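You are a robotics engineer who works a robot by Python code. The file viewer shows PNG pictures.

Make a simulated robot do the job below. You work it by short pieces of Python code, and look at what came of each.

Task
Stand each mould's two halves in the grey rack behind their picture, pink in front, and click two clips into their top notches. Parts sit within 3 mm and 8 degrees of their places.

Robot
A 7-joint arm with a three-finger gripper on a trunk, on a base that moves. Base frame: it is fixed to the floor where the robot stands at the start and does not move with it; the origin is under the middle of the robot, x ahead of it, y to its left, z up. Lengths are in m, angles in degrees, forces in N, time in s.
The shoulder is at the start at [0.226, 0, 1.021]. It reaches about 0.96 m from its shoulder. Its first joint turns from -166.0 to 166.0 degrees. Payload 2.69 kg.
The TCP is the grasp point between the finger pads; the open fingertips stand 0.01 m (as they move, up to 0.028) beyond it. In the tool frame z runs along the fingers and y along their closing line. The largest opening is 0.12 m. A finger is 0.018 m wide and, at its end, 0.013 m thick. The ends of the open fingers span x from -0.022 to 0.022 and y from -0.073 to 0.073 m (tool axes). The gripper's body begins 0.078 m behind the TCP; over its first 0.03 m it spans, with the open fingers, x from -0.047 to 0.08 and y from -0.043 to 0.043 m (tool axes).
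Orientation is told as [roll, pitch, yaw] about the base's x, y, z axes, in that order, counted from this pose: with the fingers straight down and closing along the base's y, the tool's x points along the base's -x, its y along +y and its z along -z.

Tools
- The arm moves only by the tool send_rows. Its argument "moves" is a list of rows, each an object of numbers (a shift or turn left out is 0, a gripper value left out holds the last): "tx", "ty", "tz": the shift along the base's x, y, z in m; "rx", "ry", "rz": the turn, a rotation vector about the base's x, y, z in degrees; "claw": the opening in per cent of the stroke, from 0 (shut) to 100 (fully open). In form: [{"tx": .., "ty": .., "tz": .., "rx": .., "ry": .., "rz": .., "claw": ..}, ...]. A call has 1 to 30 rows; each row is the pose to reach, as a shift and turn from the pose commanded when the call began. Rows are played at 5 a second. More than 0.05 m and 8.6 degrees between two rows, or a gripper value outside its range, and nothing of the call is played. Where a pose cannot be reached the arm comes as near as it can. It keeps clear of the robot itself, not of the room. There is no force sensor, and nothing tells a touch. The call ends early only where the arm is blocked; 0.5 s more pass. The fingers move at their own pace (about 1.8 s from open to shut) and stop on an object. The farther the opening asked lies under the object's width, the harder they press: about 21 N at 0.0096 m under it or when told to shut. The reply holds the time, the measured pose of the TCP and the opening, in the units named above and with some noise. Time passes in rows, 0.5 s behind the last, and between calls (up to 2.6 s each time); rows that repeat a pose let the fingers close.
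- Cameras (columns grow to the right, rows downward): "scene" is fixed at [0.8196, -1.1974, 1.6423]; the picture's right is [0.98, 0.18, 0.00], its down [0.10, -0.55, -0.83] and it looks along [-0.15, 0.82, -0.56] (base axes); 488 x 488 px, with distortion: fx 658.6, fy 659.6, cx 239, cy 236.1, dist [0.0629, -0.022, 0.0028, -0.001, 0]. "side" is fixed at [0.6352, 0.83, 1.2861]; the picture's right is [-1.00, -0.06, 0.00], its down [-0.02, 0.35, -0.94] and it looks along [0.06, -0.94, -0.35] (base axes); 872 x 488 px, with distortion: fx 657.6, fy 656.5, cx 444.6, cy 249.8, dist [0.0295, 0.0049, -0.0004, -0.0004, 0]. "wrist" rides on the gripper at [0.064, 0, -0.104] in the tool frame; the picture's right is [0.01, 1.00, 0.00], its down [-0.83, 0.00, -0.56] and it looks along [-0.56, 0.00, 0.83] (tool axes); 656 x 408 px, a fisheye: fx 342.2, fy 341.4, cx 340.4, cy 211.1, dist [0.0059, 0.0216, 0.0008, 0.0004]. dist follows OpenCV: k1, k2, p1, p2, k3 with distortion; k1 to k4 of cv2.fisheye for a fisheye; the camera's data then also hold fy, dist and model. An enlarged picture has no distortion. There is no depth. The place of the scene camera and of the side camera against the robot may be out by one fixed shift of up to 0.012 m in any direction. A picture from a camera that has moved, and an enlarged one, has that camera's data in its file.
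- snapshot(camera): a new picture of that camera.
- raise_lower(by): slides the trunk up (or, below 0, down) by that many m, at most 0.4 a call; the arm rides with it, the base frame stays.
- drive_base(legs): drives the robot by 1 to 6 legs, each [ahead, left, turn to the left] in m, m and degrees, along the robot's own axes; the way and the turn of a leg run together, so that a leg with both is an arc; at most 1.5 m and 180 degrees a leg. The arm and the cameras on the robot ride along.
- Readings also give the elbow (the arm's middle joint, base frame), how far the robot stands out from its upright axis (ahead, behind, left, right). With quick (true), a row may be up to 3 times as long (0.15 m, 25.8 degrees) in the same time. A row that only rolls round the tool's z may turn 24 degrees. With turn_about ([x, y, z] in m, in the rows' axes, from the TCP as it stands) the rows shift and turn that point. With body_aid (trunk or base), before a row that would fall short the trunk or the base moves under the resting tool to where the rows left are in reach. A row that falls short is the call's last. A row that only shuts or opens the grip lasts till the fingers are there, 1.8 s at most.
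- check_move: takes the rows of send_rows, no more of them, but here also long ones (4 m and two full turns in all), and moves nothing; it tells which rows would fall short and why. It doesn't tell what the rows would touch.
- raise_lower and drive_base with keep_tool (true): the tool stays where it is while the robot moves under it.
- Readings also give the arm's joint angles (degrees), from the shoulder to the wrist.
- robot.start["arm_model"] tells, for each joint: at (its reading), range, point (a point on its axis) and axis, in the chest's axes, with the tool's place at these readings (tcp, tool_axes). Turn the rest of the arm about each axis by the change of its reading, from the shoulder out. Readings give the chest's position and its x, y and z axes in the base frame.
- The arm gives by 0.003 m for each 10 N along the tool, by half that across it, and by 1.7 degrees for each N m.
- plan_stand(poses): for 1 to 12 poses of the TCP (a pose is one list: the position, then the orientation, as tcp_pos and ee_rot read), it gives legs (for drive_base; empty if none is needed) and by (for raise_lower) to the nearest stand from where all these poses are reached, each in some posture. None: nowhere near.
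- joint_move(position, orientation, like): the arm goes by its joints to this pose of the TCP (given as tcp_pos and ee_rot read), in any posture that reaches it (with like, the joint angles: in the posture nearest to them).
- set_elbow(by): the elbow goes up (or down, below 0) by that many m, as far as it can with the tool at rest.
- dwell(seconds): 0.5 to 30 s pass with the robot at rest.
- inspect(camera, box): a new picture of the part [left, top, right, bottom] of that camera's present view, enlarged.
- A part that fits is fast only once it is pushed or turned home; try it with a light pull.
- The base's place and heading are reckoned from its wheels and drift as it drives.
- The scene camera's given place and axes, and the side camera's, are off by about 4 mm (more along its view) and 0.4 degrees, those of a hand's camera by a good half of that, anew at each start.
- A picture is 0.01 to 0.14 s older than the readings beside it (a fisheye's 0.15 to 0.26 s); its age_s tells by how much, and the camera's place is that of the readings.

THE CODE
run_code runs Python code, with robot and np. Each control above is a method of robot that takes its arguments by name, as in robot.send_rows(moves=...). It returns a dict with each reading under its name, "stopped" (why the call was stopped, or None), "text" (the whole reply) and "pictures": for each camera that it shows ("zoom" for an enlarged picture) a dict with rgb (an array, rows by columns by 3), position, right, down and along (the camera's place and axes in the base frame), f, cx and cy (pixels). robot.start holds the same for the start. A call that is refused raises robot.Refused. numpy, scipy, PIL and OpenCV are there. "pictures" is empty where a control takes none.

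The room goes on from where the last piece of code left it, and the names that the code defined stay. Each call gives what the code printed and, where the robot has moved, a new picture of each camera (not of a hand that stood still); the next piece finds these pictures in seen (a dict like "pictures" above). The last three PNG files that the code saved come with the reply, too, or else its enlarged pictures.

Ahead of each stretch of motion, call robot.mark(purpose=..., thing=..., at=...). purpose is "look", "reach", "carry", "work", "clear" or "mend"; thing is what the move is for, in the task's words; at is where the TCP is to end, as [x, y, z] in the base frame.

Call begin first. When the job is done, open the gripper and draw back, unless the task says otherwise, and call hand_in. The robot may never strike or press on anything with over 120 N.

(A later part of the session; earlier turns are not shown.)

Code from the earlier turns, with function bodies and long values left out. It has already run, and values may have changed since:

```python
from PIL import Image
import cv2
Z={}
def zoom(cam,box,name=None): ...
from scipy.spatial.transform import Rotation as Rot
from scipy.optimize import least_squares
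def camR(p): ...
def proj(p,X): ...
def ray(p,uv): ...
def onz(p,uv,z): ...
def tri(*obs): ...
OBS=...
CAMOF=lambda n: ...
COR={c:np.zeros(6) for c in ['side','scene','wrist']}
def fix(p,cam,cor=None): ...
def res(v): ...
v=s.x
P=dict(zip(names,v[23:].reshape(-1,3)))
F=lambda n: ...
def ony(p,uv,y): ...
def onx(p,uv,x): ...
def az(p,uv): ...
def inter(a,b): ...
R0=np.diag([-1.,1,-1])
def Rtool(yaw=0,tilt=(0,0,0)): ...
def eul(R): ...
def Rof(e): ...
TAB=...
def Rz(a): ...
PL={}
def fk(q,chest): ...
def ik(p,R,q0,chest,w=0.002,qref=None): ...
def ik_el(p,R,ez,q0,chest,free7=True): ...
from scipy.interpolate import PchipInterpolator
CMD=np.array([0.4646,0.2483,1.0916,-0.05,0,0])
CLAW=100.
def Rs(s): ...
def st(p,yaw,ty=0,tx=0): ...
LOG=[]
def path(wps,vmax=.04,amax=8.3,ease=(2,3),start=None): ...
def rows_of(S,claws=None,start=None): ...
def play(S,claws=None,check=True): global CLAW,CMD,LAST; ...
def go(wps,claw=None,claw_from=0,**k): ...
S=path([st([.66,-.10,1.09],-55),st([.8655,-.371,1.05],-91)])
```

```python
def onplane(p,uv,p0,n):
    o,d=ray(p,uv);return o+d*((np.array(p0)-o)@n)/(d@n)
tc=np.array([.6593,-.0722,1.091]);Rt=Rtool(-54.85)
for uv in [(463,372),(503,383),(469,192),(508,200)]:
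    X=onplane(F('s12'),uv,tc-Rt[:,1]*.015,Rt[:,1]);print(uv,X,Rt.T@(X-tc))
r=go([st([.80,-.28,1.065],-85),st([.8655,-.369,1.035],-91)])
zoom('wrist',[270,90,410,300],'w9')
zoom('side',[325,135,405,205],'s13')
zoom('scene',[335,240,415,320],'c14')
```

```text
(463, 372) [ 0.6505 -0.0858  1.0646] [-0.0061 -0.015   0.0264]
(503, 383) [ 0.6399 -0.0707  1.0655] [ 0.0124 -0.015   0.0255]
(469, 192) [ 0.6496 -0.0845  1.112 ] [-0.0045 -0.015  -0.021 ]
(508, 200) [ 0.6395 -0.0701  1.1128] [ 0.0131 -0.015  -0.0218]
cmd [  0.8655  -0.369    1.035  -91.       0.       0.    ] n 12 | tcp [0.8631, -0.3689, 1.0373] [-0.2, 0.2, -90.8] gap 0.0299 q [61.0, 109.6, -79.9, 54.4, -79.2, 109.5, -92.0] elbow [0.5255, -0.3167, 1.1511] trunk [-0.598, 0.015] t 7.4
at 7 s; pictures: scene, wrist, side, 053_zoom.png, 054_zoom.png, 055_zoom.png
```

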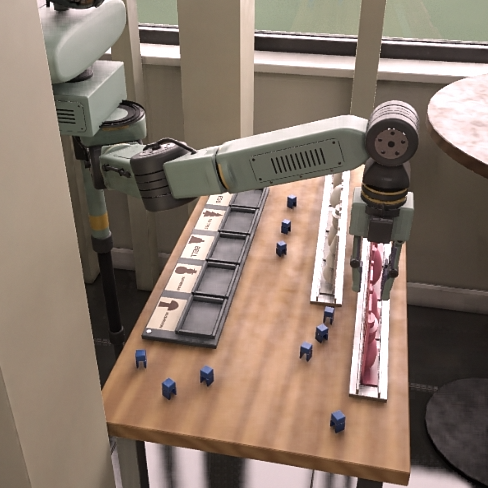

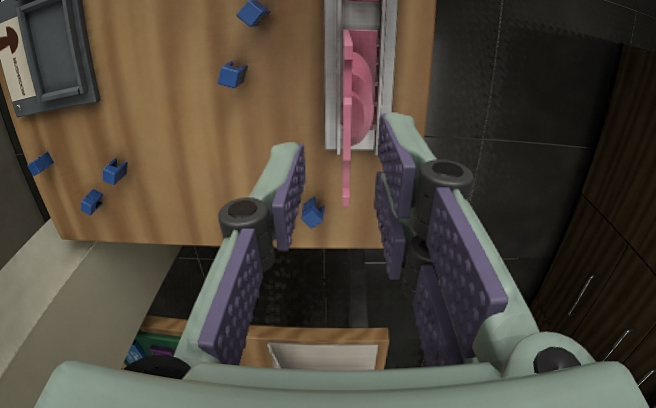

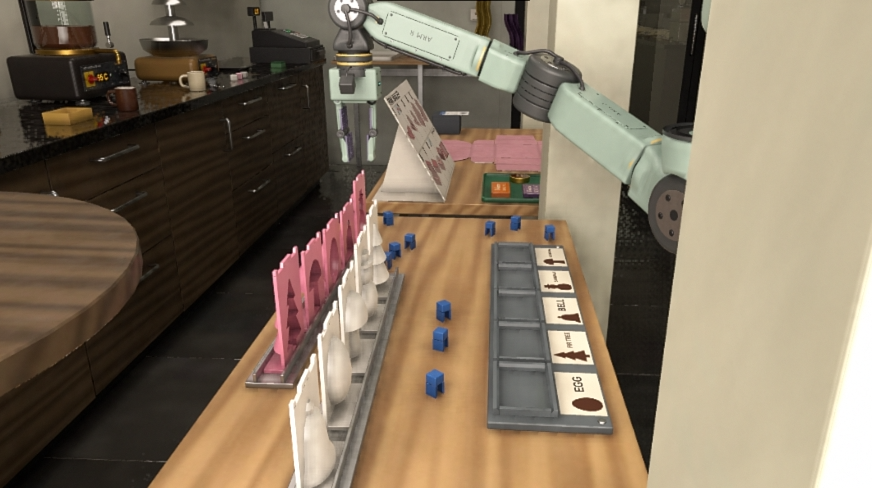

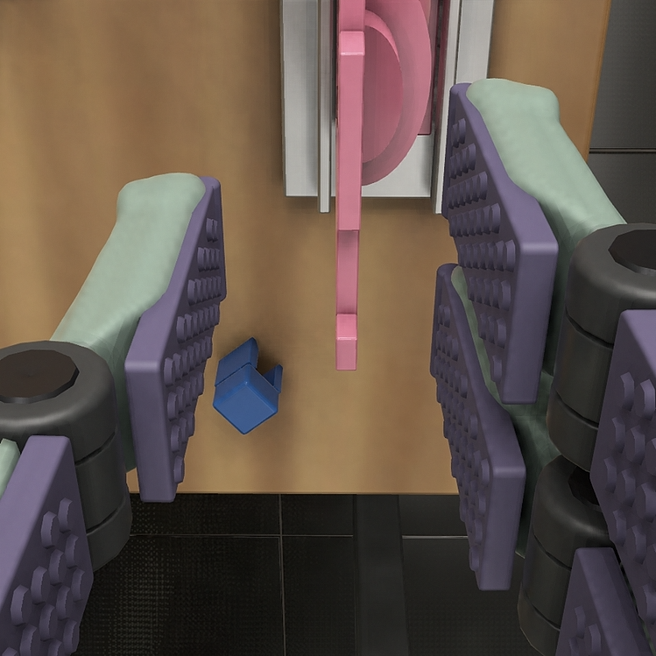

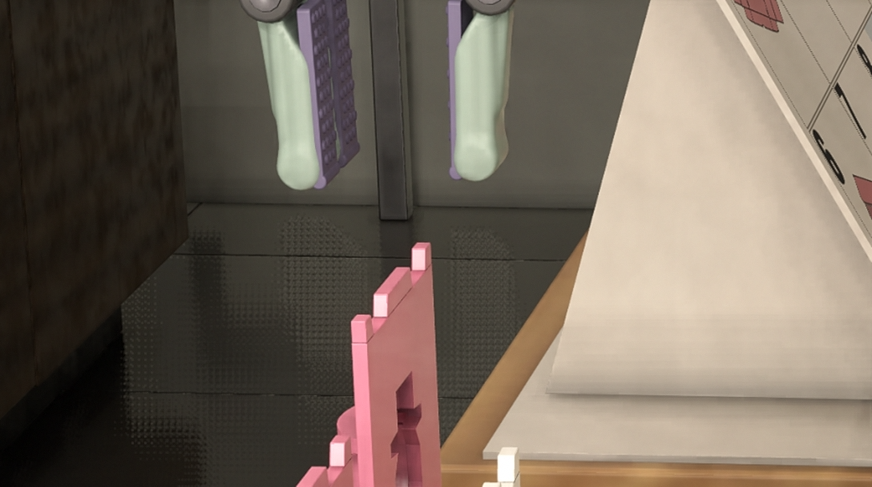

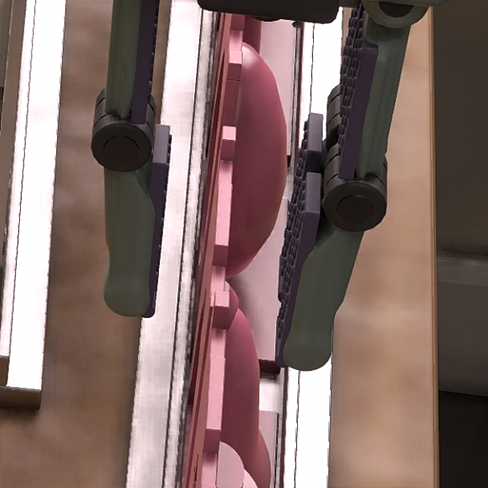

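```python
def camT(p): return np.array(p['position']),camR(p).T
samples=[(robot.start['tcp_pos'],robot.start['ee_rot'],robot.start['pictures']['wrist']),([0.4652,0.248,1.0911],[-.1,-.1,0],Z['w4']),(LOG[0][1]['tcp_pos'],LOG[0][1]['ee_rot'],Z['w7']),(LOG[1][1]['tcp_pos'],LOG[1][1]['ee_rot'],Z['w9'])]
rr=[]
for p_,e_,c_ in samples:
    R_=Rof(e_);o,Rc=camT(c_);print(R_.T@(o-p_),(R_.T@Rc).T.ravel());rr.append(R_.T@Rc)
RM=Rot.from_matrix(rr).mean().as_matrix();TM=np.array([.064,0,-.104])
def toolof(p):
    o,Rc=camT(p);R=Rc@RM.T;return o-R@TM,R
for n in ['w1','w4','w7','w9']:
    t_,R_=toolof(Z[n]);print(n,t_,eul(R_))
OBS['egg_i-'].append(('w4',(141,334)));OBS['egg_o-'].append(('w4',(94,112)));OBS['egg_o+'].append(('w4',(500,119)));OBS['egg_i+'].append(('w4',(515,340)));OBS['pin_e'].append(('w4',(547,157)))
OBS['wb+'].append(('w5',(596,467)));OBS['wb-'].append(('w5',(367,470)))
for k,uv in {'mu_i-':(296,434),'mu_o-':(206,390),'mu_i+':(344,323),'mu_o+':(247,268),'sn_i-':(358,291),'sn_o-':(259,233),'pin_m':(215,410)}.items(): OBS[k].append(('w7',uv))
OBS['k5'].append(('w8',(364,234)));OBS['k6'].append(('w8',(214,298)));OBS['k7']+= [('w8',(164,583)),('w9',(246,406))]
OBS['ps-']=[('s13',(421,246)),('w9',(346,354)),('c7',(240,143))]
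names=list(OBS)
X0=np.array([tri(*[(Z[n],uv) for n,uv in OBS[k]])[0] for k in names])
cards=[i for i,k in enumerate(names) if k[:2] in('eg','mu','sn')];clips=[i for i,k in enumerate(names) if k[0]=='k']
PADS=[('w9',(218,179),(.009,-1,0)),('w9',(163,362),(.009,-1,1)),('w9',(175,497),(-.009,-1,1)),('w9',(451,87),(.022,1,0)),('w9',(520,243),(.022,1,1)),('w9',(505,400),(.004,1,1)),('w9',(439,268),(-.004,1,0)),('w9',(431,372),(-.022,1,0)),('w9',(492,462),(-.004,1,1)),('w9',(479,585),(-.022,1,1)),
('s13',(325,186),(.022,1,0)),('s13',(358,152),(-.022,1,0)),('s13',(451,178),(.009,-1,0)),('c14',(155,316),(-.009,-1,0)),('c14',(168,138),(-.009,-1,1)),('c14',(277,366),(-.022,1,0)),('c14',(305,212),(-.022,1,1))]
t9,R9=toolof(Z['w9'])
def res2(v):
    cor={'side':v[0:6],'scene':v[6:12],'wrist':v[12:18]};sh=v[18:21];X=v[29:].reshape(-1,3);od=v[23:26];hg,zt,pl=v[26:29]
    r=[]
    for k,x in zip(names,X):
        for n,uv in OBS[k]:
            xx=x
            if n in('w1','w2','w3'): xx=Rz(od[2]*100)@x+[od[0],od[1],0]
            r+=list((proj(fix(Z[n],CAMOF(n),cor[CAMOF(n)]),xx)[0]-uv)/1.5)
    for n,uv,(x,sg,top) in PADS:
        r+=list((proj(fix(Z[n],CAMOF(n),cor[CAMOF(n)]),t9+R9@[x,sg*hg,zt-top*pl])[0]-uv)/(5 if n[0]=='w' else 3))
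    for c in['side','scene']:
        R=camR(robot.start['pictures'][c])
        r+=list((cor[c][:3]-R@sh)/np.array([.003,.003,.005]));r+=list(cor[c][3:]/np.radians(.4))
    r+=list(sh/.007)+list(od/.003)
    r+=list(cor['wrist'][:3]/.002)+list(cor['wrist'][3:]/np.radians(.2))
    r+=list((X[cards,2]-v[21])/.0002)+list((X[clips,2]-v[22])/.0002)
    return np.array(r)
v0=np.r_[v[:23],0,0,0,.016,.026,.048,X0.ravel()]
s=least_squares(res2,v0,x_scale=1e-3);v2=s.x;print(s.cost,len(s.fun))
sd=np.sqrt(np.diag(np.linalg.inv(s.jac.T@s.jac)))
for i,c in enumerate(['side','scene','wrist']):
    COR[c]=v2[6*i:6*i+6].copy();print(c,COR[c][:3]*1000,np.degrees(COR[c][3:]),sd[6*i:6*i+3]*1000,np.degrees(sd[6*i+3:6*i+6]))
print(v2[18:29],sd[18:29])
P=dict(zip(names,v2[29:].reshape(-1,3)))
for k,e in zip(names,sd[29:].reshape(-1,3)):print(k,P[k],e*1000)
for k,o in TAB.items():
    def r_(v): return np.concatenate([proj(F(n),v[:3]+Rz(v[3])@[0,.041*sg,0])[0]-uv for n,sg,uv in o])
    s_=least_squares(r_,[.83,0,.98,0],x_scale=[.01,.01,.01,1]);PL[k]=s_.x;print(k,s_.x)
```

```text
[ 0.0635 -0.0011 -0.1048] [ 0.0055  1.     -0.0017 -0.8319  0.0037 -0.5549 -0.5548  0.0045  0.832 ]
[ 0.0649  0.0005 -0.1055] [ 0.0037  1.     -0.0021 -0.832   0.002  -0.555  -0.5549  0.0038  0.832 ]
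[ 0.0653 -0.0001 -0.1051] [ 0.005   0.9999 -0.0008 -0.8305  0.0037 -0.557  -0.557   0.0034  0.8306]
[ 0.0634 -0.0006 -0.1042] [ 0.0042  0.9999  0.0016 -0.8302  0.0045 -0.5575 -0.5575  0.0009  0.8302]
w1 [0.3558 0.2874 1.0923] [-0.044  -0.0167 -0.0473]
w4 [0.4641 0.2486 1.0925] [-0.0245 -0.0198 -0.0518]
w7 [ 0.6588 -0.0719  1.0914] [  0.0039   0.1359 -54.8783]
w9 [ 0.8622 -0.3697  1.0376] [ -0.3354   0.1005 -90.8224]
69.33757418650262 241
side [3.4665 3.4071 4.4476] [-0.0493  0.0438 -0.0413] [1.073  1.9543 1.2189] [0.0392 0.0543 0.0688]
scene [-3.7443  4.7468 -0.3172] [ 0.6488 -0.3931  0.0768] [1.6925 1.9667 1.9631] [0.0589 0.0746 0.0813]
wrist [-0.9416  2.1021  1.02  ] [0.4171 0.0567 0.135 ] [0.2309 1.1095 1.6174] [0.074  0.0588 0.0684]
[-0.003  -0.0027 -0.004   0.8501  0.8674  0.0003 -0.0005 -0.0004  0.0163  0.0279  0.0489] [0.0022 0.0028 0.0029 0.0021 0.0021 0.0004 0.0007 0.0008 0.0002 0.0021 0.0006]
egg_i- [0.5381 0.1031 0.85  ] [0.4331 0.3434 2.1157]
egg_o- [0.4863 0.1039 0.8501] [0.4517 0.3695 2.1199]
egg_o+ [0.4876 0.1939 0.8501] [0.4599 0.3268 2.1184]
egg_i+ [0.5394 0.193  0.8501] [0.4569 0.3399 2.1142]
pin_e [0.4956 0.2039 0.8512] [0.4642 0.3464 2.1381]
mu_o- [ 0.4799 -0.3431  0.8501] [0.4929 0.6985 2.1177]
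mu_i- [ 0.5319 -0.3436  0.8501] [0.468  0.6953 2.1166]
mu_o+ [ 0.4812 -0.2534  0.8501] [0.4657 0.6309 2.1153]
mu_i+ [ 0.5332 -0.2544  0.8501] [0.4407 0.6362 2.1144]
pin_m [ 0.4878 -0.353   0.8512] [0.4942 0.7111 2.1441]
sn_i- [ 0.5332 -0.2322  0.8501] [0.4357 0.62   2.114 ]
sn_o- [ 0.4814 -0.2314  0.8501] [0.4611 0.6127 2.1148]
k1 [0.6843 0.1433 0.8674] [0.5481 0.7693 2.0859]
k2 [0.6852 0.0321 0.8674] [0.511  0.8071 2.0851]
k3 [ 0.6862 -0.0551  0.8673] [0.4875 0.812  2.0853]
k5 [ 0.792  -0.3061  0.8675] [0.3815 0.5645 2.0822]
k6 [ 0.7693 -0.3565  0.8674] [0.3788 0.582  2.0845]
k7 [ 0.8317 -0.4984  0.8672] [0.3723 0.5424 2.0895]
k8 [ 0.6155 -0.4429  0.8674] [0.4886 0.7653 2.0902]
k9 [ 0.5622 -0.4813  0.8674] [0.5417 0.791  2.0915]
k10 [ 0.4972 -0.4249  0.8674] [0.5603 0.8124 2.0917]
pf+ [0.8747 0.1189 0.9854] [0.5633 0.8937 2.0488]
pf- [0.8732 0.0385 0.9853] [0.5023 0.8752 2.0464]
wb+ [0.794  0.343  0.9548] [0.6742 0.5838 2.0518]
wb- [0.7953 0.2627 0.9554] [0.6164 0.5815 2.0551]
ps- [ 0.8645 -0.4104  0.9774] [0.2808 0.42   2.0683]
P_fir [ 0.8739  0.0786  0.9854 -0.9454]
P_mush [ 0.8719 -0.0338  0.9669 -0.8327]
P_egg [ 0.8693 -0.1436  0.9616 -0.9813]
P_bell [ 0.8672 -0.2567  0.9551 -1.0755]
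P_snow [ 0.8654 -0.3714  0.978  -1.1155]
W_fir [ 0.8031 -0.1448  0.9853  0.9631]
W_snow [ 0.8043 -0.0501  0.9735  1.1406]
W_mush [0.8018 0.0653 0.9619 0.9746]
W_egg [0.7969 0.1894 0.9613 1.3008]
W_bell [0.7946 0.303  0.9552 1.2619]
at 7 s; pictures: none, as the robot has not moved
```

```python
p=zoom('wrist',[270,90,410,300],'w10')
print(toolof(p)[0],eul(toolof(p)[1]),p['age_s'],np.abs(p['rgb'].astype(int)-Z['w9']['rgb']).mean())
a=cv2.cvtColor(Z['w9']['rgb'],cv2.COLOR_RGB2GRAY).astype(np.float32);b=cv2.cvtColor(p['rgb'],cv2.COLOR_RGB2GRAY).astype(np.float32)
print(cv2.phaseCorrelate(a[0:400,260:430],b[0:400,260:430]))
print(fk(np.array(LAST['joint angles']),np.array(LAST['chest position']))[0],LAST['chest position'],LAST['chest axes'],LAST['robot x, y, heading'])
```

```text
[ 0.8622 -0.3697  1.0376] [ -0.3354   0.1005 -90.8224] 0.214 16.249612705730716
((0.001999503833147287, -0.00870390336100968), 0.9730032819112142)
[ 0.8634 -0.3703  1.0374] [0.2353, -0.04, 1.0213] [[1.0, 0.0012, 0.0001], [-0.0012, 1.0, 0.0], [-0.0001, 0.0, 1.0]] [0.1143, -0.0407, -0.1]
at 7 s; pictures: 057_zoom.png
```

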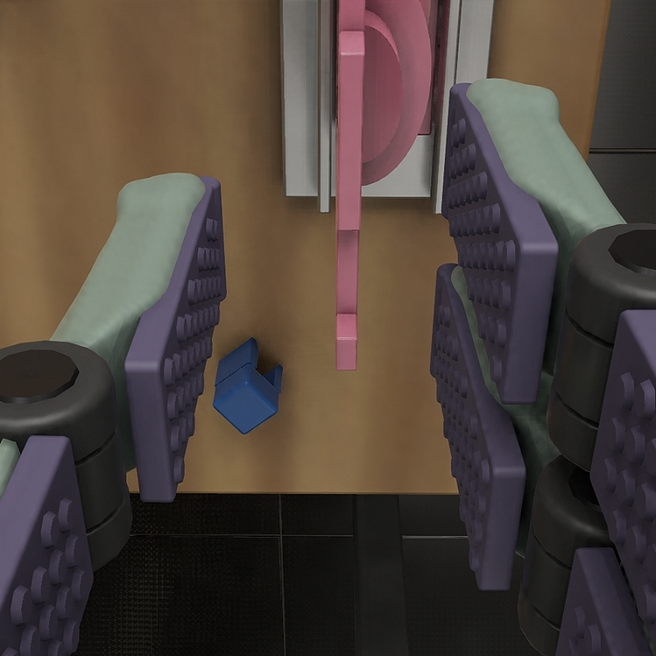

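```python
def now():
    p=robot.snapshot(camera='wrist')['pictures']['wrist'];t,R=toolof(p);return t,R,p
def show():
    t,R,p=now();print('tool',t,eul(R),'err mm',(t-CMD[:3])*1000);return t,R
r=go([st([.8670,-.3705,.9885],-91.1)],claw=16,vmax=.02)
show()
zoom('wrist',[270,90,410,300],'w11')
zoom('side',[325,145,405,215],'s14')
```

```text
cmd [  0.867   -0.3705   0.9885 -91.1      0.       0.    ] n 6 | tcp [0.8671, -0.372, 0.9892] [-0.2, 0.2, -90.8] gap 0.0191 q [63.1, 105.7, -81.2, 59.6, -80.5, 105.5, -90.0] elbow [0.5224, -0.3332, 1.1233] trunk [-0.598, 0.015] t 9.1
tool [ 0.866  -0.3712  0.9887] [ -0.3494   0.0856 -91.0038] err mm [-1.0496 -0.7231  0.2022]
at 9 s; pictures: scene, wrist, side, 061_zoom.png, 062_zoom.png
```

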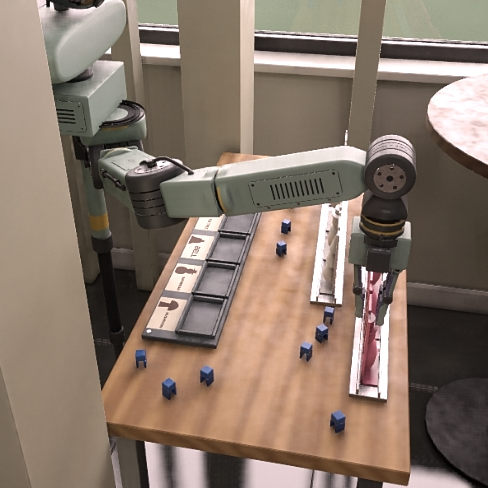

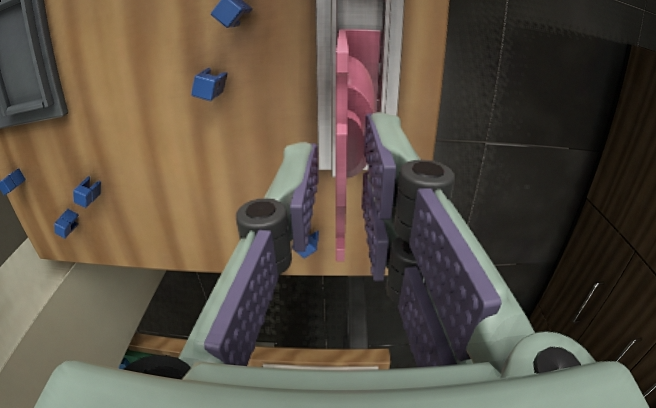

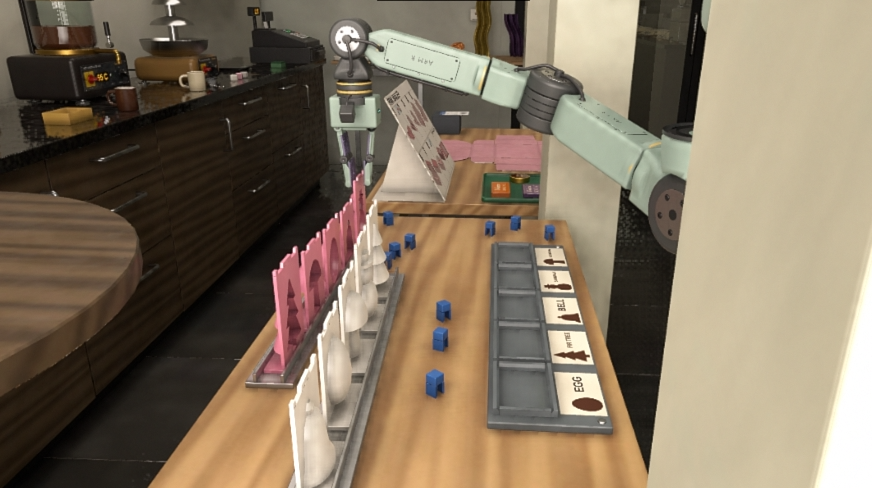

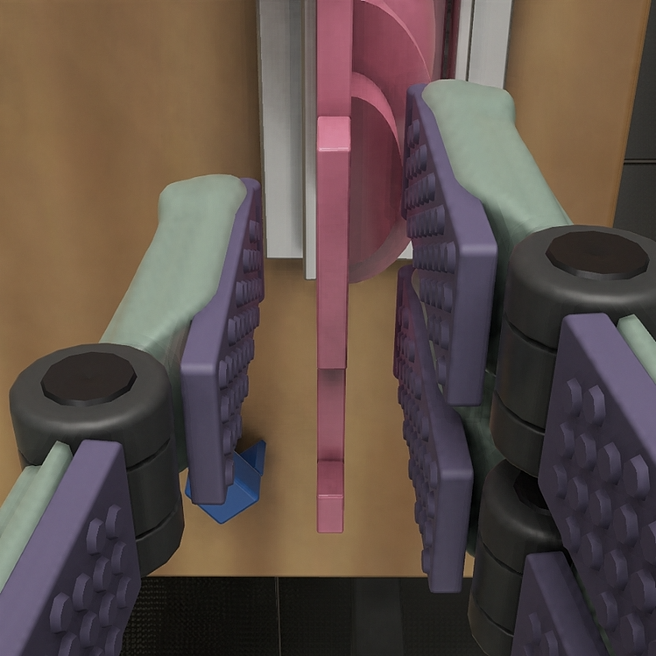

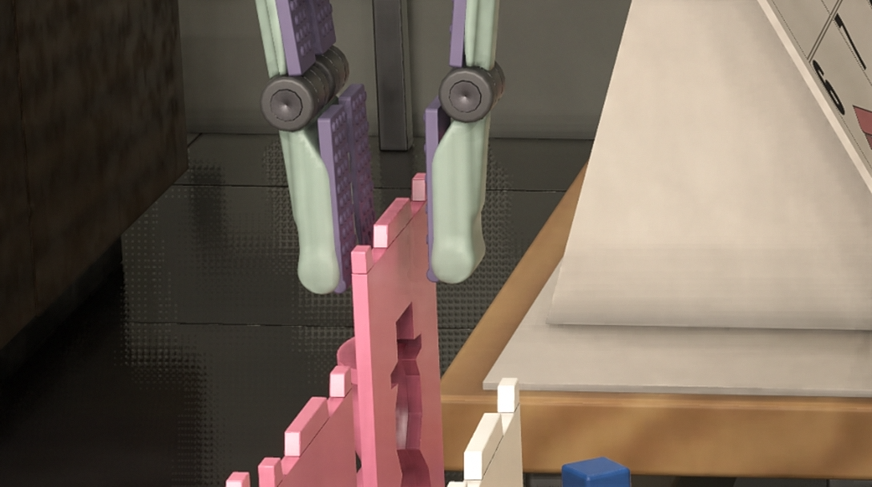

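```python
r=play([CMD],[0])
show()
zoom('wrist',[300,10,400,110],'w12')
zoom('wrist',[270,90,410,300],'w13')
zoom('side',[325,145,405,215],'s15')
```

```text
cmd [  0.867   -0.3705   0.9885 -91.1      0.       0.    ] n 1 | tcp [0.867, -0.3717, 0.9891] [-0.2, 0.1, -90.8] gap 0.0041 q [63.1, 105.7, -81.2, 59.8, -80.5, 105.5, -89.9] elbow [0.5198, -0.3325, 1.1232] trunk [-0.598, 0.015] t 10.2
tool [ 0.8659 -0.3709  0.9886] [ -0.3283   0.0794 -91.0106] err mm [-1.1238 -0.4353  0.1138]
at 10 s; pictures: scene, wrist, side, 067_zoom.png, 068_zoom.png, 069_zoom.png
```

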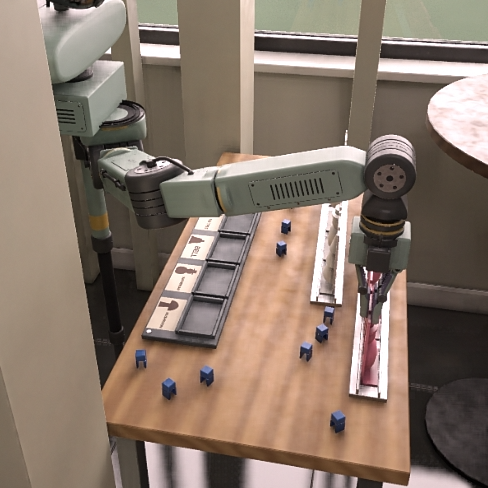

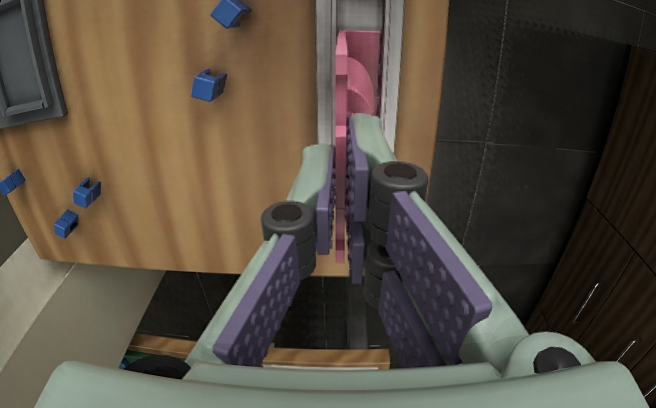

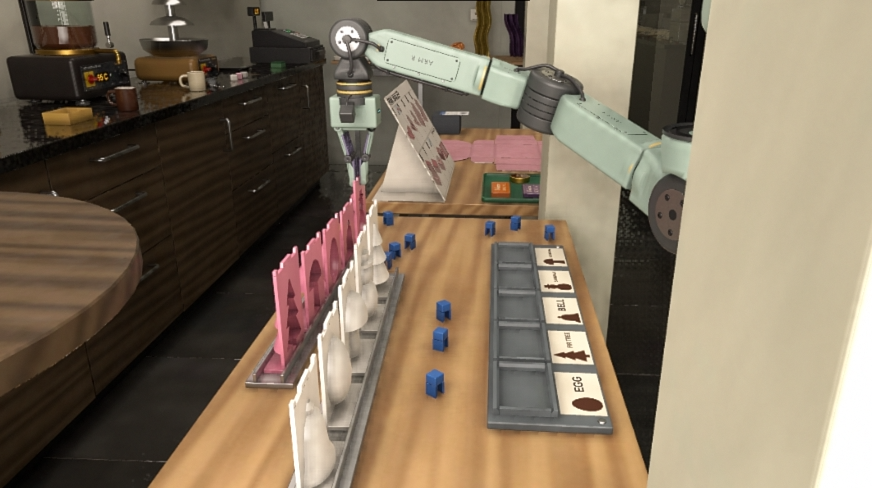

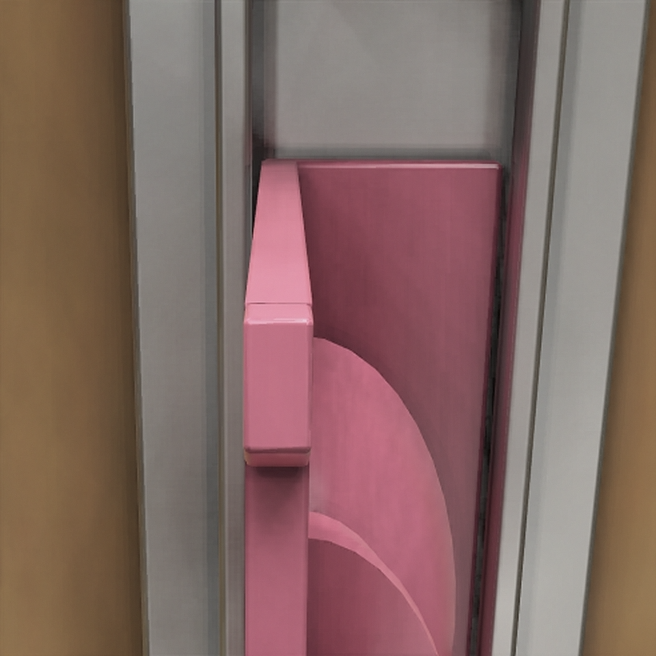

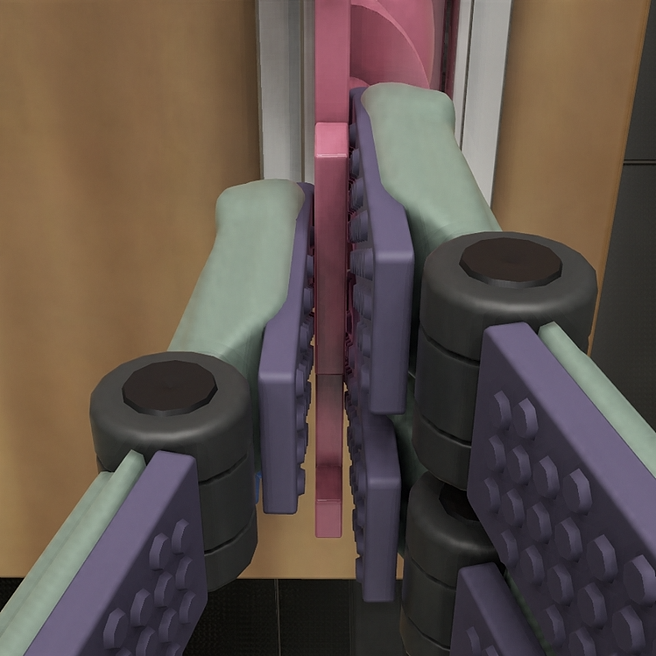

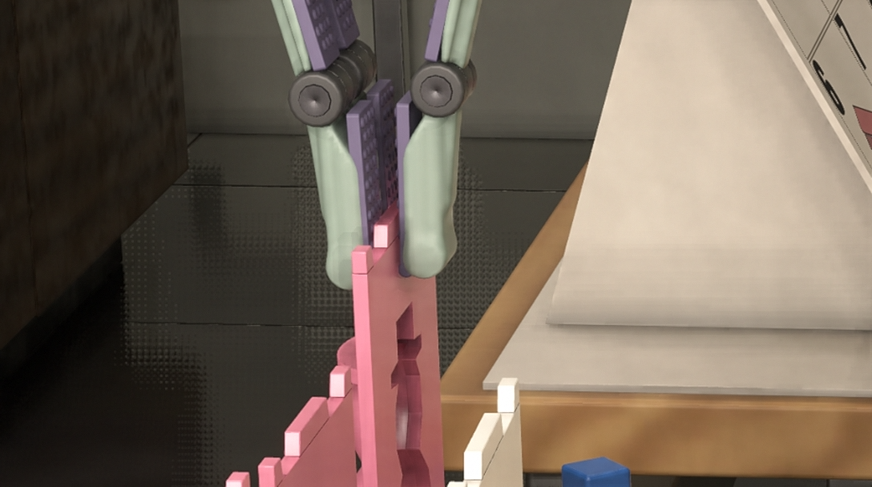

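```python
for uv,z in [((262,160),.848),((298,165),.852),((500,165),.852),((246,320),.978),((312,320),.978),((246,450),.978),((309,450),.978)]: print(uv,onz(F('w12'),uv,z))
for uv,z in [((316,148),.978),((346,148),.978),((316,374),.978),((342,374),.978),((316,536),.978),((341,536),.978),((316,498),.978)]: print(uv,onz(F('w13'),uv,z))
# rack frame
ZR=.8501
def rackfit():
    pts={'egg':2,'sn':-1,'mu':-2}
    def r_(v):
        o=[]
        for k in P:
            if k.split('_')[0] in pts:
                n=pts[k.split('_')[0]];e=k.split('_')[1]
                o+=list((np.r_[v[:2],0]+Rz(v[2])@[-.0402 if e[0]=='i' else -.092,n*v[3]+(.045 if e[1]=='+' else -.045),0]-P[k])[:2])
        return o
    s=least_squares(r_,[.576,-.076,-.8,.112]);print(s.x,np.abs(s.fun).max());return s.x
RK=rackfit()
SLOT={'egg':2,'fir':1,'bell':0,'snow':-1,'mush':-2}
def rk(m,x=0,y=0,z=0): return np.array([RK[0],RK[1],ZR])+Rz(RK[2])@[x,SLOT[m]*RK[3]+y,z]
def overlay(p,segs,name,col=(0,255,0),scale=1):
    im=np.ascontiguousarray(p['rgb']).copy()
    if scale!=1: im=cv2.resize(im,None,fx=scale,fy=scale,interpolation=cv2.INTER_CUBIC)
    for a,b in segs:
        uv=(proj(p,np.linspace(a,b,8))+.5)*scale-.5
        cv2.polylines(im,[np.round(uv*16).astype(np.int32)],False,col,1,cv2.LINE_AA,4)
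    Image.fromarray(im).save(name)
def loop(pts): return [(pts[i],pts[(i+1)%len(pts)]) for i in range(len(pts))]
def pocket(m,hx=.029,hy=.046):
    sq=lambda a,b,z:loop([rk(m,a,b,z),rk(m,-a,b,z),rk(m,-a,-b,z),rk(m,a,-b,z)])
    return sq(hx,hy,0)+sq(hx+.003,hy+.003,.008)+sq(hx+.007,hy+.007,.008)+loop([rk(m,-.0402,.045),rk(m,-.092,.045),rk(m,-.092,-.045),rk(m,-.0402,-.045)])
overlay(F('w4'),pocket('egg'),'a.png',scale=1.5)
overlay(F('s4'),pocket('egg'),'b.png')
```

```text
(262, 160) [ 0.8648 -0.3226  0.848 ]
(298, 165) [ 0.869  -0.3229  0.852 ]
(500, 165) [ 0.8926 -0.3233  0.852 ]
(246, 320) [ 0.8647 -0.3236  0.978 ]
(312, 320) [ 0.8685 -0.3237  0.978 ]
(246, 450) [ 0.8646 -0.3307  0.978 ]
(309, 450) [ 0.8683 -0.3307  0.978 ]
(316, 148) [ 0.8641 -0.3521  0.978 ]
(346, 148) [ 0.8677 -0.3521  0.978 ]
(316, 374) [ 0.8635 -0.3837  0.978 ]
(342, 374) [ 0.867  -0.3838  0.978 ]
(316, 536) [ 0.8628 -0.4127  0.978 ]
(341, 536) [ 0.8666 -0.4128  0.978 ]
(316, 498) [ 0.863  -0.4054  0.978 ]
[ 0.5758 -0.076  -0.8152  0.1118] 0.0003969510031955892
at 10 s; pictures: a.png, b.png
```

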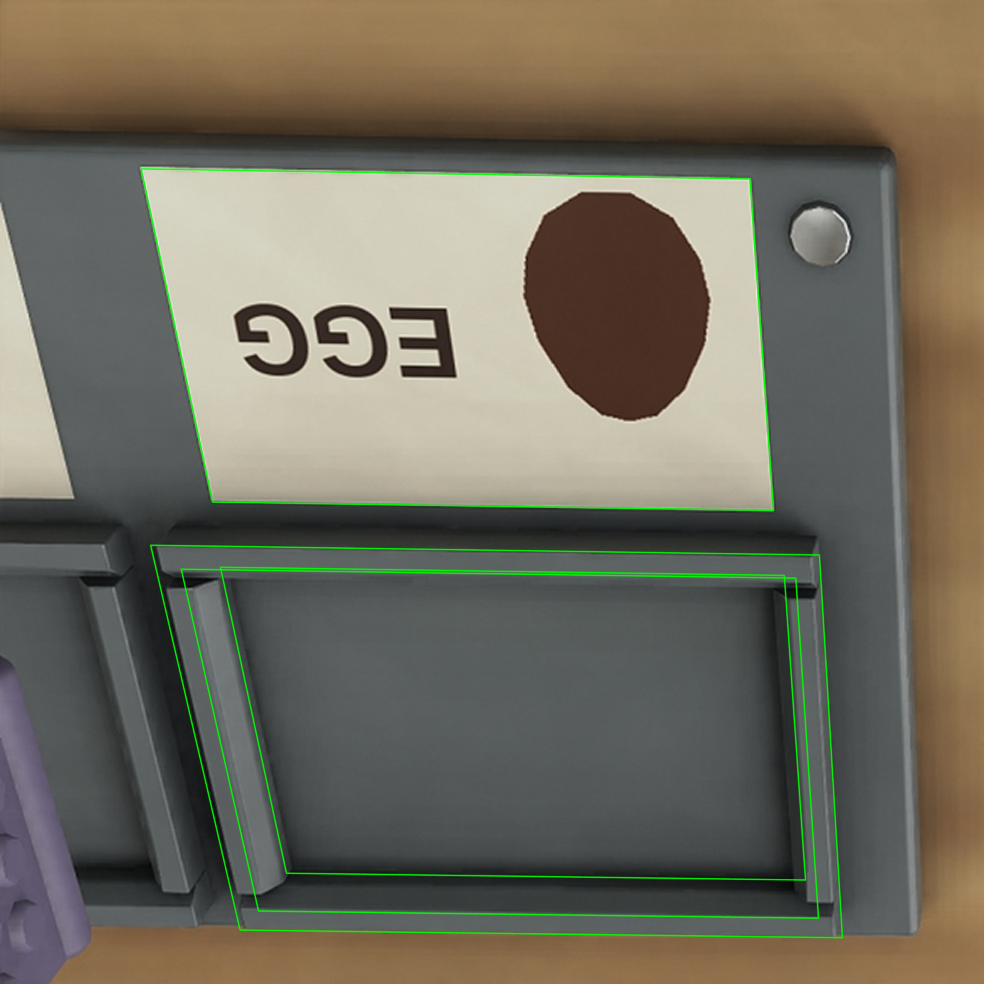

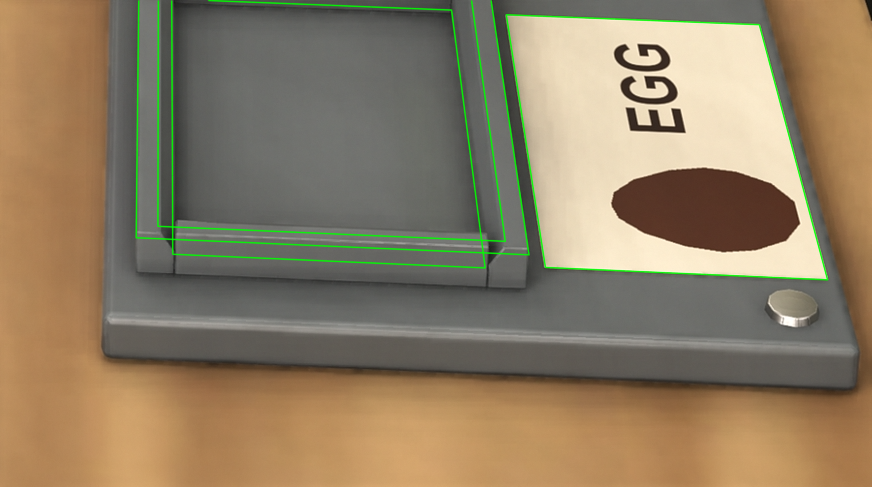

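```python
def T(R,t):
    M=np.eye(4);M[:3,:3]=R;M[:3,3]=t;return M
def inv(M): return np.linalg.inv(M)
def tost(M,yref):
    z=M[:3,2];ax=np.cross([0,0,-1],z);n=np.linalg.norm(ax);rv=ax/max(n,1e-12)*np.arctan2(n,-z[2])
    Rr=Rot.from_rotvec(-rv).as_matrix()@M[:3,:3]@R0.T;yaw=np.degrees(np.arctan2(Rr[1,0],Rr[0,0]))
    yaw+=360*np.round((yref-yaw)/360)
    return np.array([*M[:3,3],yaw,np.degrees(rv[1]),np.degrees(rv[0])])
def toolT(p):
    t,R=toolof(p);return T(R,t)
def Tz(p,yaw): return T(Rz(yaw),p)
def ap(M,X): return np.array(X)@M[:3,:3].T+M[:3,3]
HH={'fir':.1374,'mush':.119,'egg':.1135,'bell':.1072,'snow':.1295}
FD=.028
def half(M,H,full=True):
    top=[(-.045,0),(-.045,H),(-.0378,H),(-.037,H-.006),(-.017,H-.006),(-.0162,H),(.0162,H),(.017,H-.006),(.037,H-.006),(.0378,H),(.045,H),(.045,0)]
    s=loop([ap(M,[0,y,z]) for y,z in top])+loop([ap(M,[.004,y,max(z,.004)]) for y,z in top])
    s+=loop([ap(M,[x,y,.004]) for x,y in[(0,-.045),(FD,-.045),(FD,.045),(0,.045)]])
    return s
def target(m,col,gap=0,dz=0):
    return Tz(rk(m,-gap,0,dz),RK[2]+180) if col=='P' else Tz(rk(m,gap,0,dz),RK[2])
Hw=Tz([.8638,-.3680,.848],-1.15)
HELD=inv(toolT(Z['w12']))@Hw
print(HELD)
ERR=np.array([-.001,-.0008,.0005,0.1,0.05,-.1])
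goal=tost(target('snow','P',.0006,.014)@inv(HELD),-270)-ERR
print(goal)
c=CMD.copy()
wps=[c+[0,0,.022,0,0,0],st([.845,-.368,1.03],-100),st([.72,-.29,1.032],-180),st([.60,-.2,1.028],-258),goal]
S=path(wps,ease=(3,3));print(len(S));print(S[:7],S[-6:])
robot.mark(purpose='carry',thing='pink snowman half',at=[float(x) for x in goal[:3]-[0,0,.014]])
r=play(S)
show()
p=zoom('wrist',[250,0,410,110],'w14')
overlay(F('w14'),pocket('snow')+half(toolT(p)@HELD,HH['snow']),'a.png')
Image.fromarray(p['rgb']).save('b.png')
```

```text
[[-0.0024  1.      0.0014  0.0027]
 [ 1.      0.0025 -0.0058 -0.0013]
 [-0.0057  0.0014 -1.      0.1406]
 [ 0.      0.      0.      1.    ]]
[   0.5725   -0.1841    1.0042 -270.775    -0.3786    0.0162]
26
[[   0.867    -0.3705    0.9983  -91.1       0.        0.    ]
 [   0.8645   -0.3703    1.0173  -92.0291    0.        0.    ]
 [   0.8493   -0.3686    1.0291  -98.1204    0.        0.    ]
 [   0.8326   -0.3648    1.0305 -106.2422    0.        0.    ]
 [   0.8184   -0.3587    1.0309 -114.364     0.        0.    ]
 [   0.8053   -0.3514    1.0313 -122.4858    0.        0.    ]
 [   0.7928   -0.3434    1.0315 -130.6076    0.        0.    ]] [[   0.6239   -0.2165    1.0297 -244.3126    0.        0.    ]
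 [   0.6102   -0.2068    1.0288 -252.4344    0.        0.    ]
 [   0.595    -0.1969    1.0265 -260.5561   -0.0185    0.0008]
 [   0.5832   -0.1899    1.0166 -266.1414   -0.1762    0.0075]
 [   0.5757   -0.1858    1.0079 -269.4368   -0.3195    0.0136]
 [   0.5725   -0.1841    1.0042 -270.775    -0.3786    0.0162]]
cmd [   0.5725   -0.1841    1.0042 -270.775    -0.3786    0.0162] n 26 | tcp [0.5736, -0.1851, 1.0057] [-0.3, 0.2, 89.4] gap 0.0041 q [106.8, 110.1, -55.9, 132.9, -52.2, 98.6, 126.1] elbow [0.2686, -0.3675, 1.1653] trunk [-0.598, 0.015] t 15.9
tool [ 0.5715 -0.1848  1.006 ] [-0.2651  0.1736 89.2123] err mm [-1.0125 -0.7695  1.7963]
at 16 s; pictures: scene, wrist, side, a.png, b.png
```

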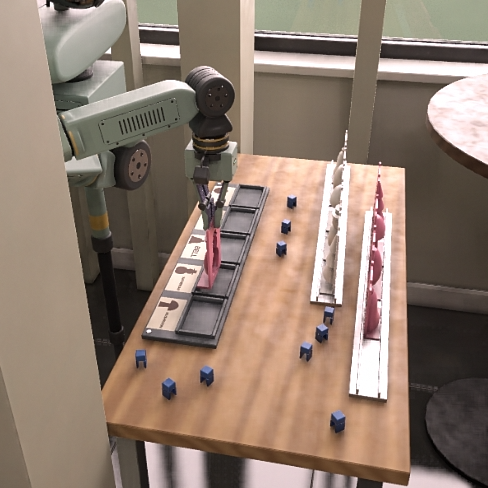

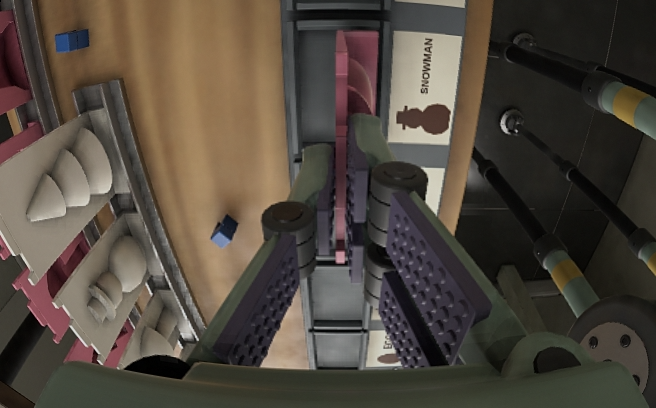

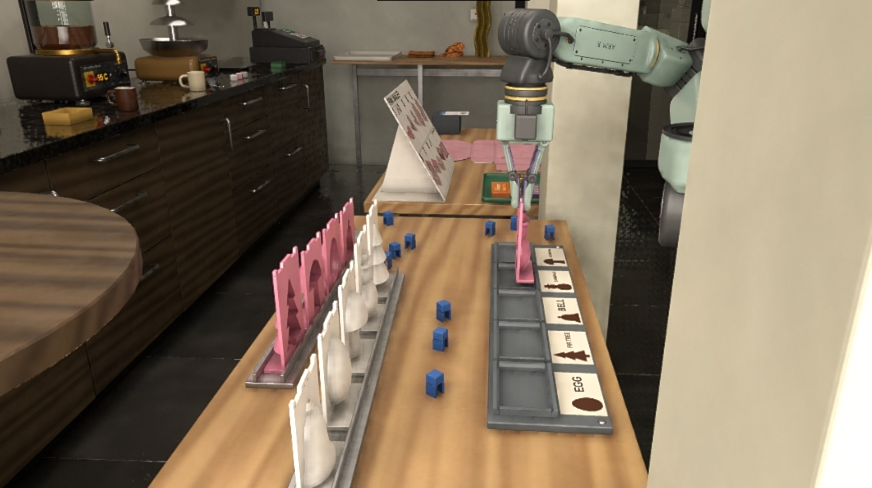

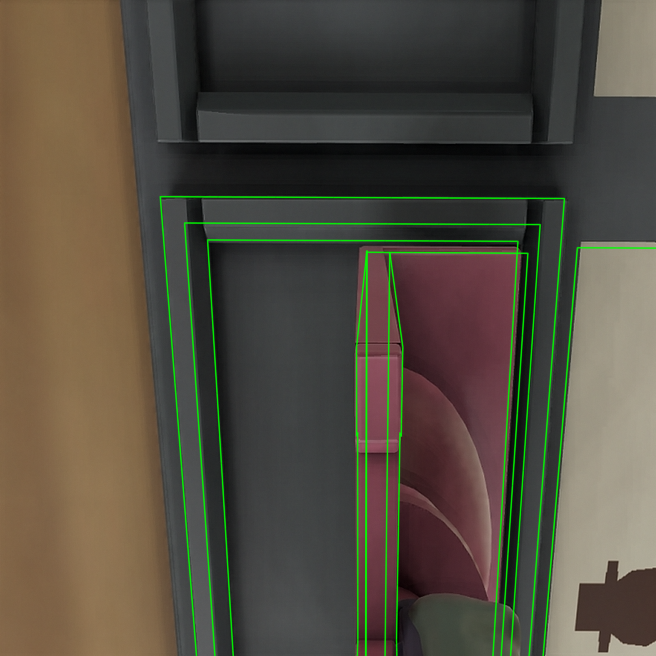

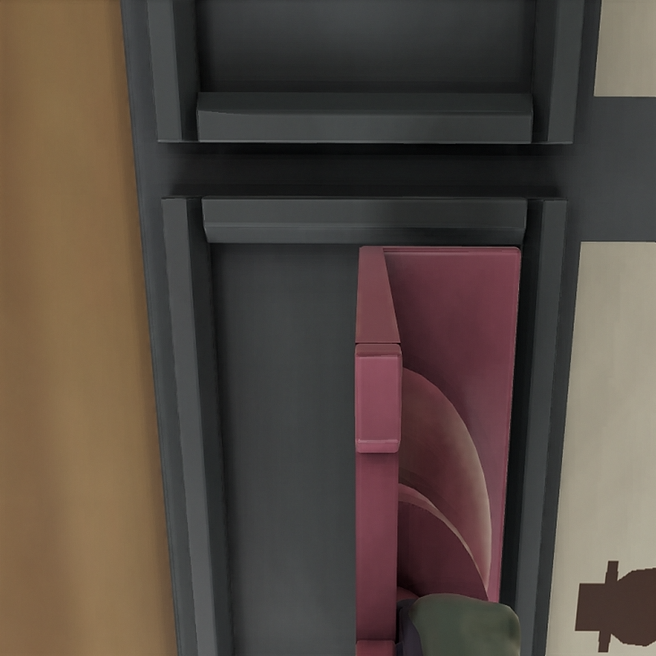

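```python
from scipy.ndimage import map_coordinates,gaussian_filter
def prep(p):
    if '_lab' not in p:
        g=(p['rgb'].astype(np.float32)/255)**.7*100
        p['_lab']=gaussian_filter(g,(.8,.8,0))
    return p['_lab']
def edgefit(views,model,x0,sig,ws=(12,8,5,3),n=14,minmag=.5,pxsig=1.,verbose=True):
    # model(x,vi)-> list of (a,b[,pol]) world segments ; sig: prior sigma round x0
    x=np.array(x0,float);x0=x.copy();sig=np.array(sig,float);tt=np.linspace(.08,.92,n)
    for w in ws:
        M=[]
        for vi,p in enumerate(views):
            im=prep(p);Hh,Ww=im.shape[:2]
            for si,sg in enumerate(model(x,vi)):
                a,b=np.array(sg[0]),np.array(sg[1]);X=a+np.outer(tt,b-a);uv=proj(p,X);d=proj(p,X+(b-a)*1e-3)-uv
                d/=np.linalg.norm(d,axis=1)[:,None];nr=np.c_[-d[:,1],d[:,0]];s=np.arange(-w-1,w+1.01,.25)
                for j in range(n):
                    if not(w+3<uv[j,0]<Ww-w-3 and w+3<uv[j,1]<Hh-w-3):continue
                    pr=0
                    for o in(-1.5,0,1.5):
                        q=uv[j]+d[j]*o+s[:,None]*nr[j]
                        pr=pr+np.stack([map_coordinates(im[...,c],[q[:,1],q[:,0]],order=1) for c in range(3)],1)/3
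                    dg=(pr[8:]-pr[:-8])/2;ss=s[4:-4]
                    g=np.linalg.norm(dg,axis=1) if len(sg)<3 else np.maximum(dg@np.array(sg[2]),0)
                    k=np.argmax(g*np.exp(-.5*(ss/w)**2))
                    while 0<k<len(g)-1 and max(g[k-1],g[k+1])>g[k]: k+=1 if g[k+1]>g[k-1] else -1
                    if g[k]>minmag and 0<k<len(g)-1: M.append((vi,si,j,uv[j]+ss[k]*nr[j],nr[j]))
        idx=np.array([m[:3] for m in M]);Q=np.array([m[3] for m in M]);N=np.array([m[4] for m in M])
        def rr(x):
            out=np.zeros(len(M))
            for vi,p in enumerate(views):
                mk=idx[:,0]==vi
                if not mk.any():continue
                sg=model(x,vi);A=np.array([s_[0] for s_ in sg]);B=np.array([s_[1] for s_ in sg])
                X=A[idx[mk,1]]+tt[idx[mk,2]][:,None]*(B-A)[idx[mk,1]]
                out[mk]=((proj(p,X)-Q[mk])*N[mk]).sum(1)
            return out
        def f(x):
            e=rr(x)/pxsig;c=max(1,w/4);e=np.sign(e)*c*np.sqrt(np.log1p((e/c)**2))
            return np.r_[e*.5,(x-x0)/sig]
        x=least_squares(f,x,x_scale=sig).x
    e=rr(x)
    if verbose: print('  fit n',len(e),'inl',int((np.abs(e)<1.5).sum()),'med',round(float(np.median(np.abs(e))),2))
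    return x
def dT(x): return T(Rot.from_rotvec(np.radians(x[3:6])).as_matrix(),np.array(x[:3])/1000)
def fit_rack(views,m,near,prior=(3,3,.01,.01,.01,.2)):
    # near: +1 if the camera is on the +y side
    M0=Tz(rk(m),RK[2])
    def model(x,vi):
        M=M0@dT(x);s=[]
        for dy in([0]+([near*.112] if abs(SLOT[m]+near)<=2 else [])):
            c=[ap(M,[a,b+dy,0]) for a,b in[(-.0402,.045),(-.092,.045),(-.092,-.045),(-.0402,-.045)]]
            s+=[(a,b,(.58,.58,.58)) for a,b in loop(c[::-1])]
            s+=[((a+b)/2,b,(.58,.58,.58)) for a,b in loop(c[::-1])]+[(a,(a+b)/2,(.58,.58,.58)) for a,b in loop(c[::-1])]
        return s
    x=edgefit(views,model,np.zeros(6),prior,minmag=2);print('  rack',np.round(x,2));return M0@dT(x)
def pocketM(M,hx=.0288,hy=.0456):
    sq=lambda a,b,z:loop([ap(M,[a,b,z]),ap(M,[-a,b,z]),ap(M,[-a,-b,z]),ap(M,[a,-b,z])])
    return sq(hx,hy,0)+sq(hx+.007,hy+.007,.008)+loop([ap(M,[a,b,0]) for a,b in[(-.0402,.045),(-.092,.045),(-.092,-.045),(-.0402,-.045)]])
def fit_half(views,M0,H,prior=(2,2,.05,1,1,.7),ws=(12,8,5,3)):
    cam=ap(inv(M0),views[0]['position']);sg=np.sign(cam[1]);piv=T(np.eye(3),[.002,0,H-.008])
    def model(x,vi):
        M=M0@piv@dT(x)@inv(piv);e=.045*sg
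        s=[([0,e,0],[.014,e,0]),([.014,e,0],[FD,e,0]),([FD,e,.004],[FD,e*.6,.004]),([0,e,0],[0,e,H*.5]),([0,e,H*.5],[0,e,H]),([0,e,H],[0,.038*sg,H]),([.004,e,H],[.004,.038*sg,H]),([.004,e,H*.3],[.004,e,H*.9]),
           ([0,e,H-.006],[.004,e,H-.006]),([0,.036*sg,H-.006],[0,.018*sg,H-.006]),([0,-.038*sg,H],[0,-e,H]),([.004,-.038*sg,H],[.004,-e,H]),([0,-e,H],[.004,-e,H])]
        return [(ap(M,a),ap(M,b)) for a,b in s]
    x=edgefit(views,model,np.zeros(6),prior,ws=ws,n=10);print('  half',np.round(x,2));return M0@piv@dT(x)@inv(piv)
def wz(box):
    return fix(robot.inspect(camera='wrist',box=box)['pictures']['zoom'],'wrist')
def tT(p): # tool pose from a corrected picture
    Rc=camR(p).T@Rot.from_rotvec(COR['wrist'][3:]).as_matrix().T;o=np.array(p['position'])-Rc@COR['wrist'][:3]
    R=Rc@RM.T;return T(R,o-R@TM)
def rel(Mr,Mh):
    D=inv(Mr)@Mh;e=Rot.from_matrix(D[:3,:3]).as_euler('ZYX',degrees=True);return np.round(np.r_[D[:3,3]*1000,e[::-1]],2)
pa=F('w14');pb=wz([330,0,480,170]);pc=wz([290,170,390,280])
Mr=fit_rack([pb],'snow',-1)
Mh=fit_half([pa,pc],tT(pa)@HELD,HH['snow'])
print(rel(Mr,Mh))
overlay(pa,pocketM(Mr)+half(Mh,HH['snow']),'a.png');overlay(pb,pocketM(Mr),'b.png')
```

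```text
fit n 193 inl 128 med 0.63
  rack [-0.63 -1.04  0.    0.    0.   -0.01]
  fit n 119 inl 112 med 0.46
  half [-0.12 -0.43  0.    0.57  0.48  0.1 ]
[  0.99   0.07  15.33   0.66   0.42 180.  ]
at 16 s; pictures: a.png, b.png
```

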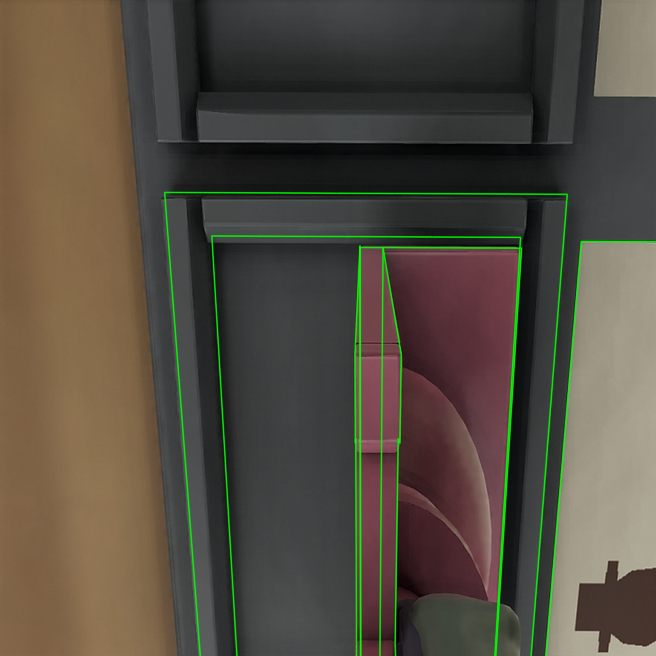

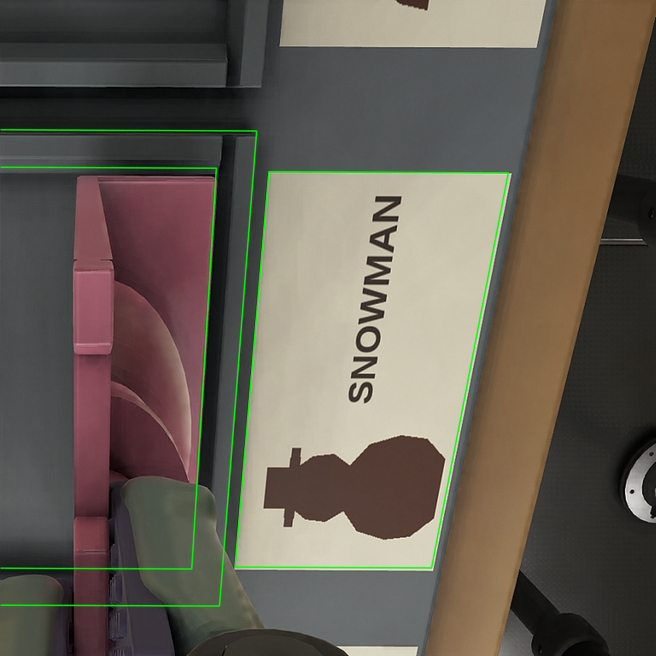

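```python
zoom('wrist',[330,0,480,170],'w15');zoom('wrist',[280,260,420,375],'w16');zoom('side',[485,225,565,300],'s16')
for uv in [(357,473),(607,470),(36,491),(288,489),(353,238),(562,235),(295,238),(86,240)]:
    print(uv,onplane(F('w5'),uv,[PL['W_bell'][0]+(.002 if uv[1]>400 else -.002),.303,0],Rz(1.2)[:,0]))
for uv in [(433,452),(439,472),(524,470),(527,450),(377,472),(381,452),(578,450),(586,470)]:
    print(uv,onplane(F('w5'),uv,[PL['W_bell'][0]+(.002 if uv[1]>460 else -.002),.303,0],Rz(1.2)[:,0]))
```

```text
(357, 473) [0.7975 0.259  0.955 ]
(607, 470) [0.7957 0.3471 0.9551]
(36, 491) [0.7999 0.1465 0.9601]
(288, 489) [0.798  0.2348 0.9606]
(353, 238) [0.7935 0.2595 0.8517]
(562, 235) [0.7917 0.3479 0.8518]
(295, 238) [0.794  0.2349 0.8512]
(86, 240) [0.7959 0.146  0.8507]
(433, 452) [0.793  0.286  0.9499]
(439, 472) [0.7969 0.2879 0.955 ]
(524, 470) [0.7963 0.3179 0.9546]
(527, 450) [0.7923 0.3193 0.9496]
(377, 472) [0.7974 0.2661 0.9547]
(381, 452) [0.7934 0.2676 0.9496]
(578, 450) [0.7919 0.3373 0.9498]
(586, 470) [0.7958 0.3397 0.955 ]
at 16 s; pictures: 078_zoom.png, 079_zoom.png, 080_zoom.png
```

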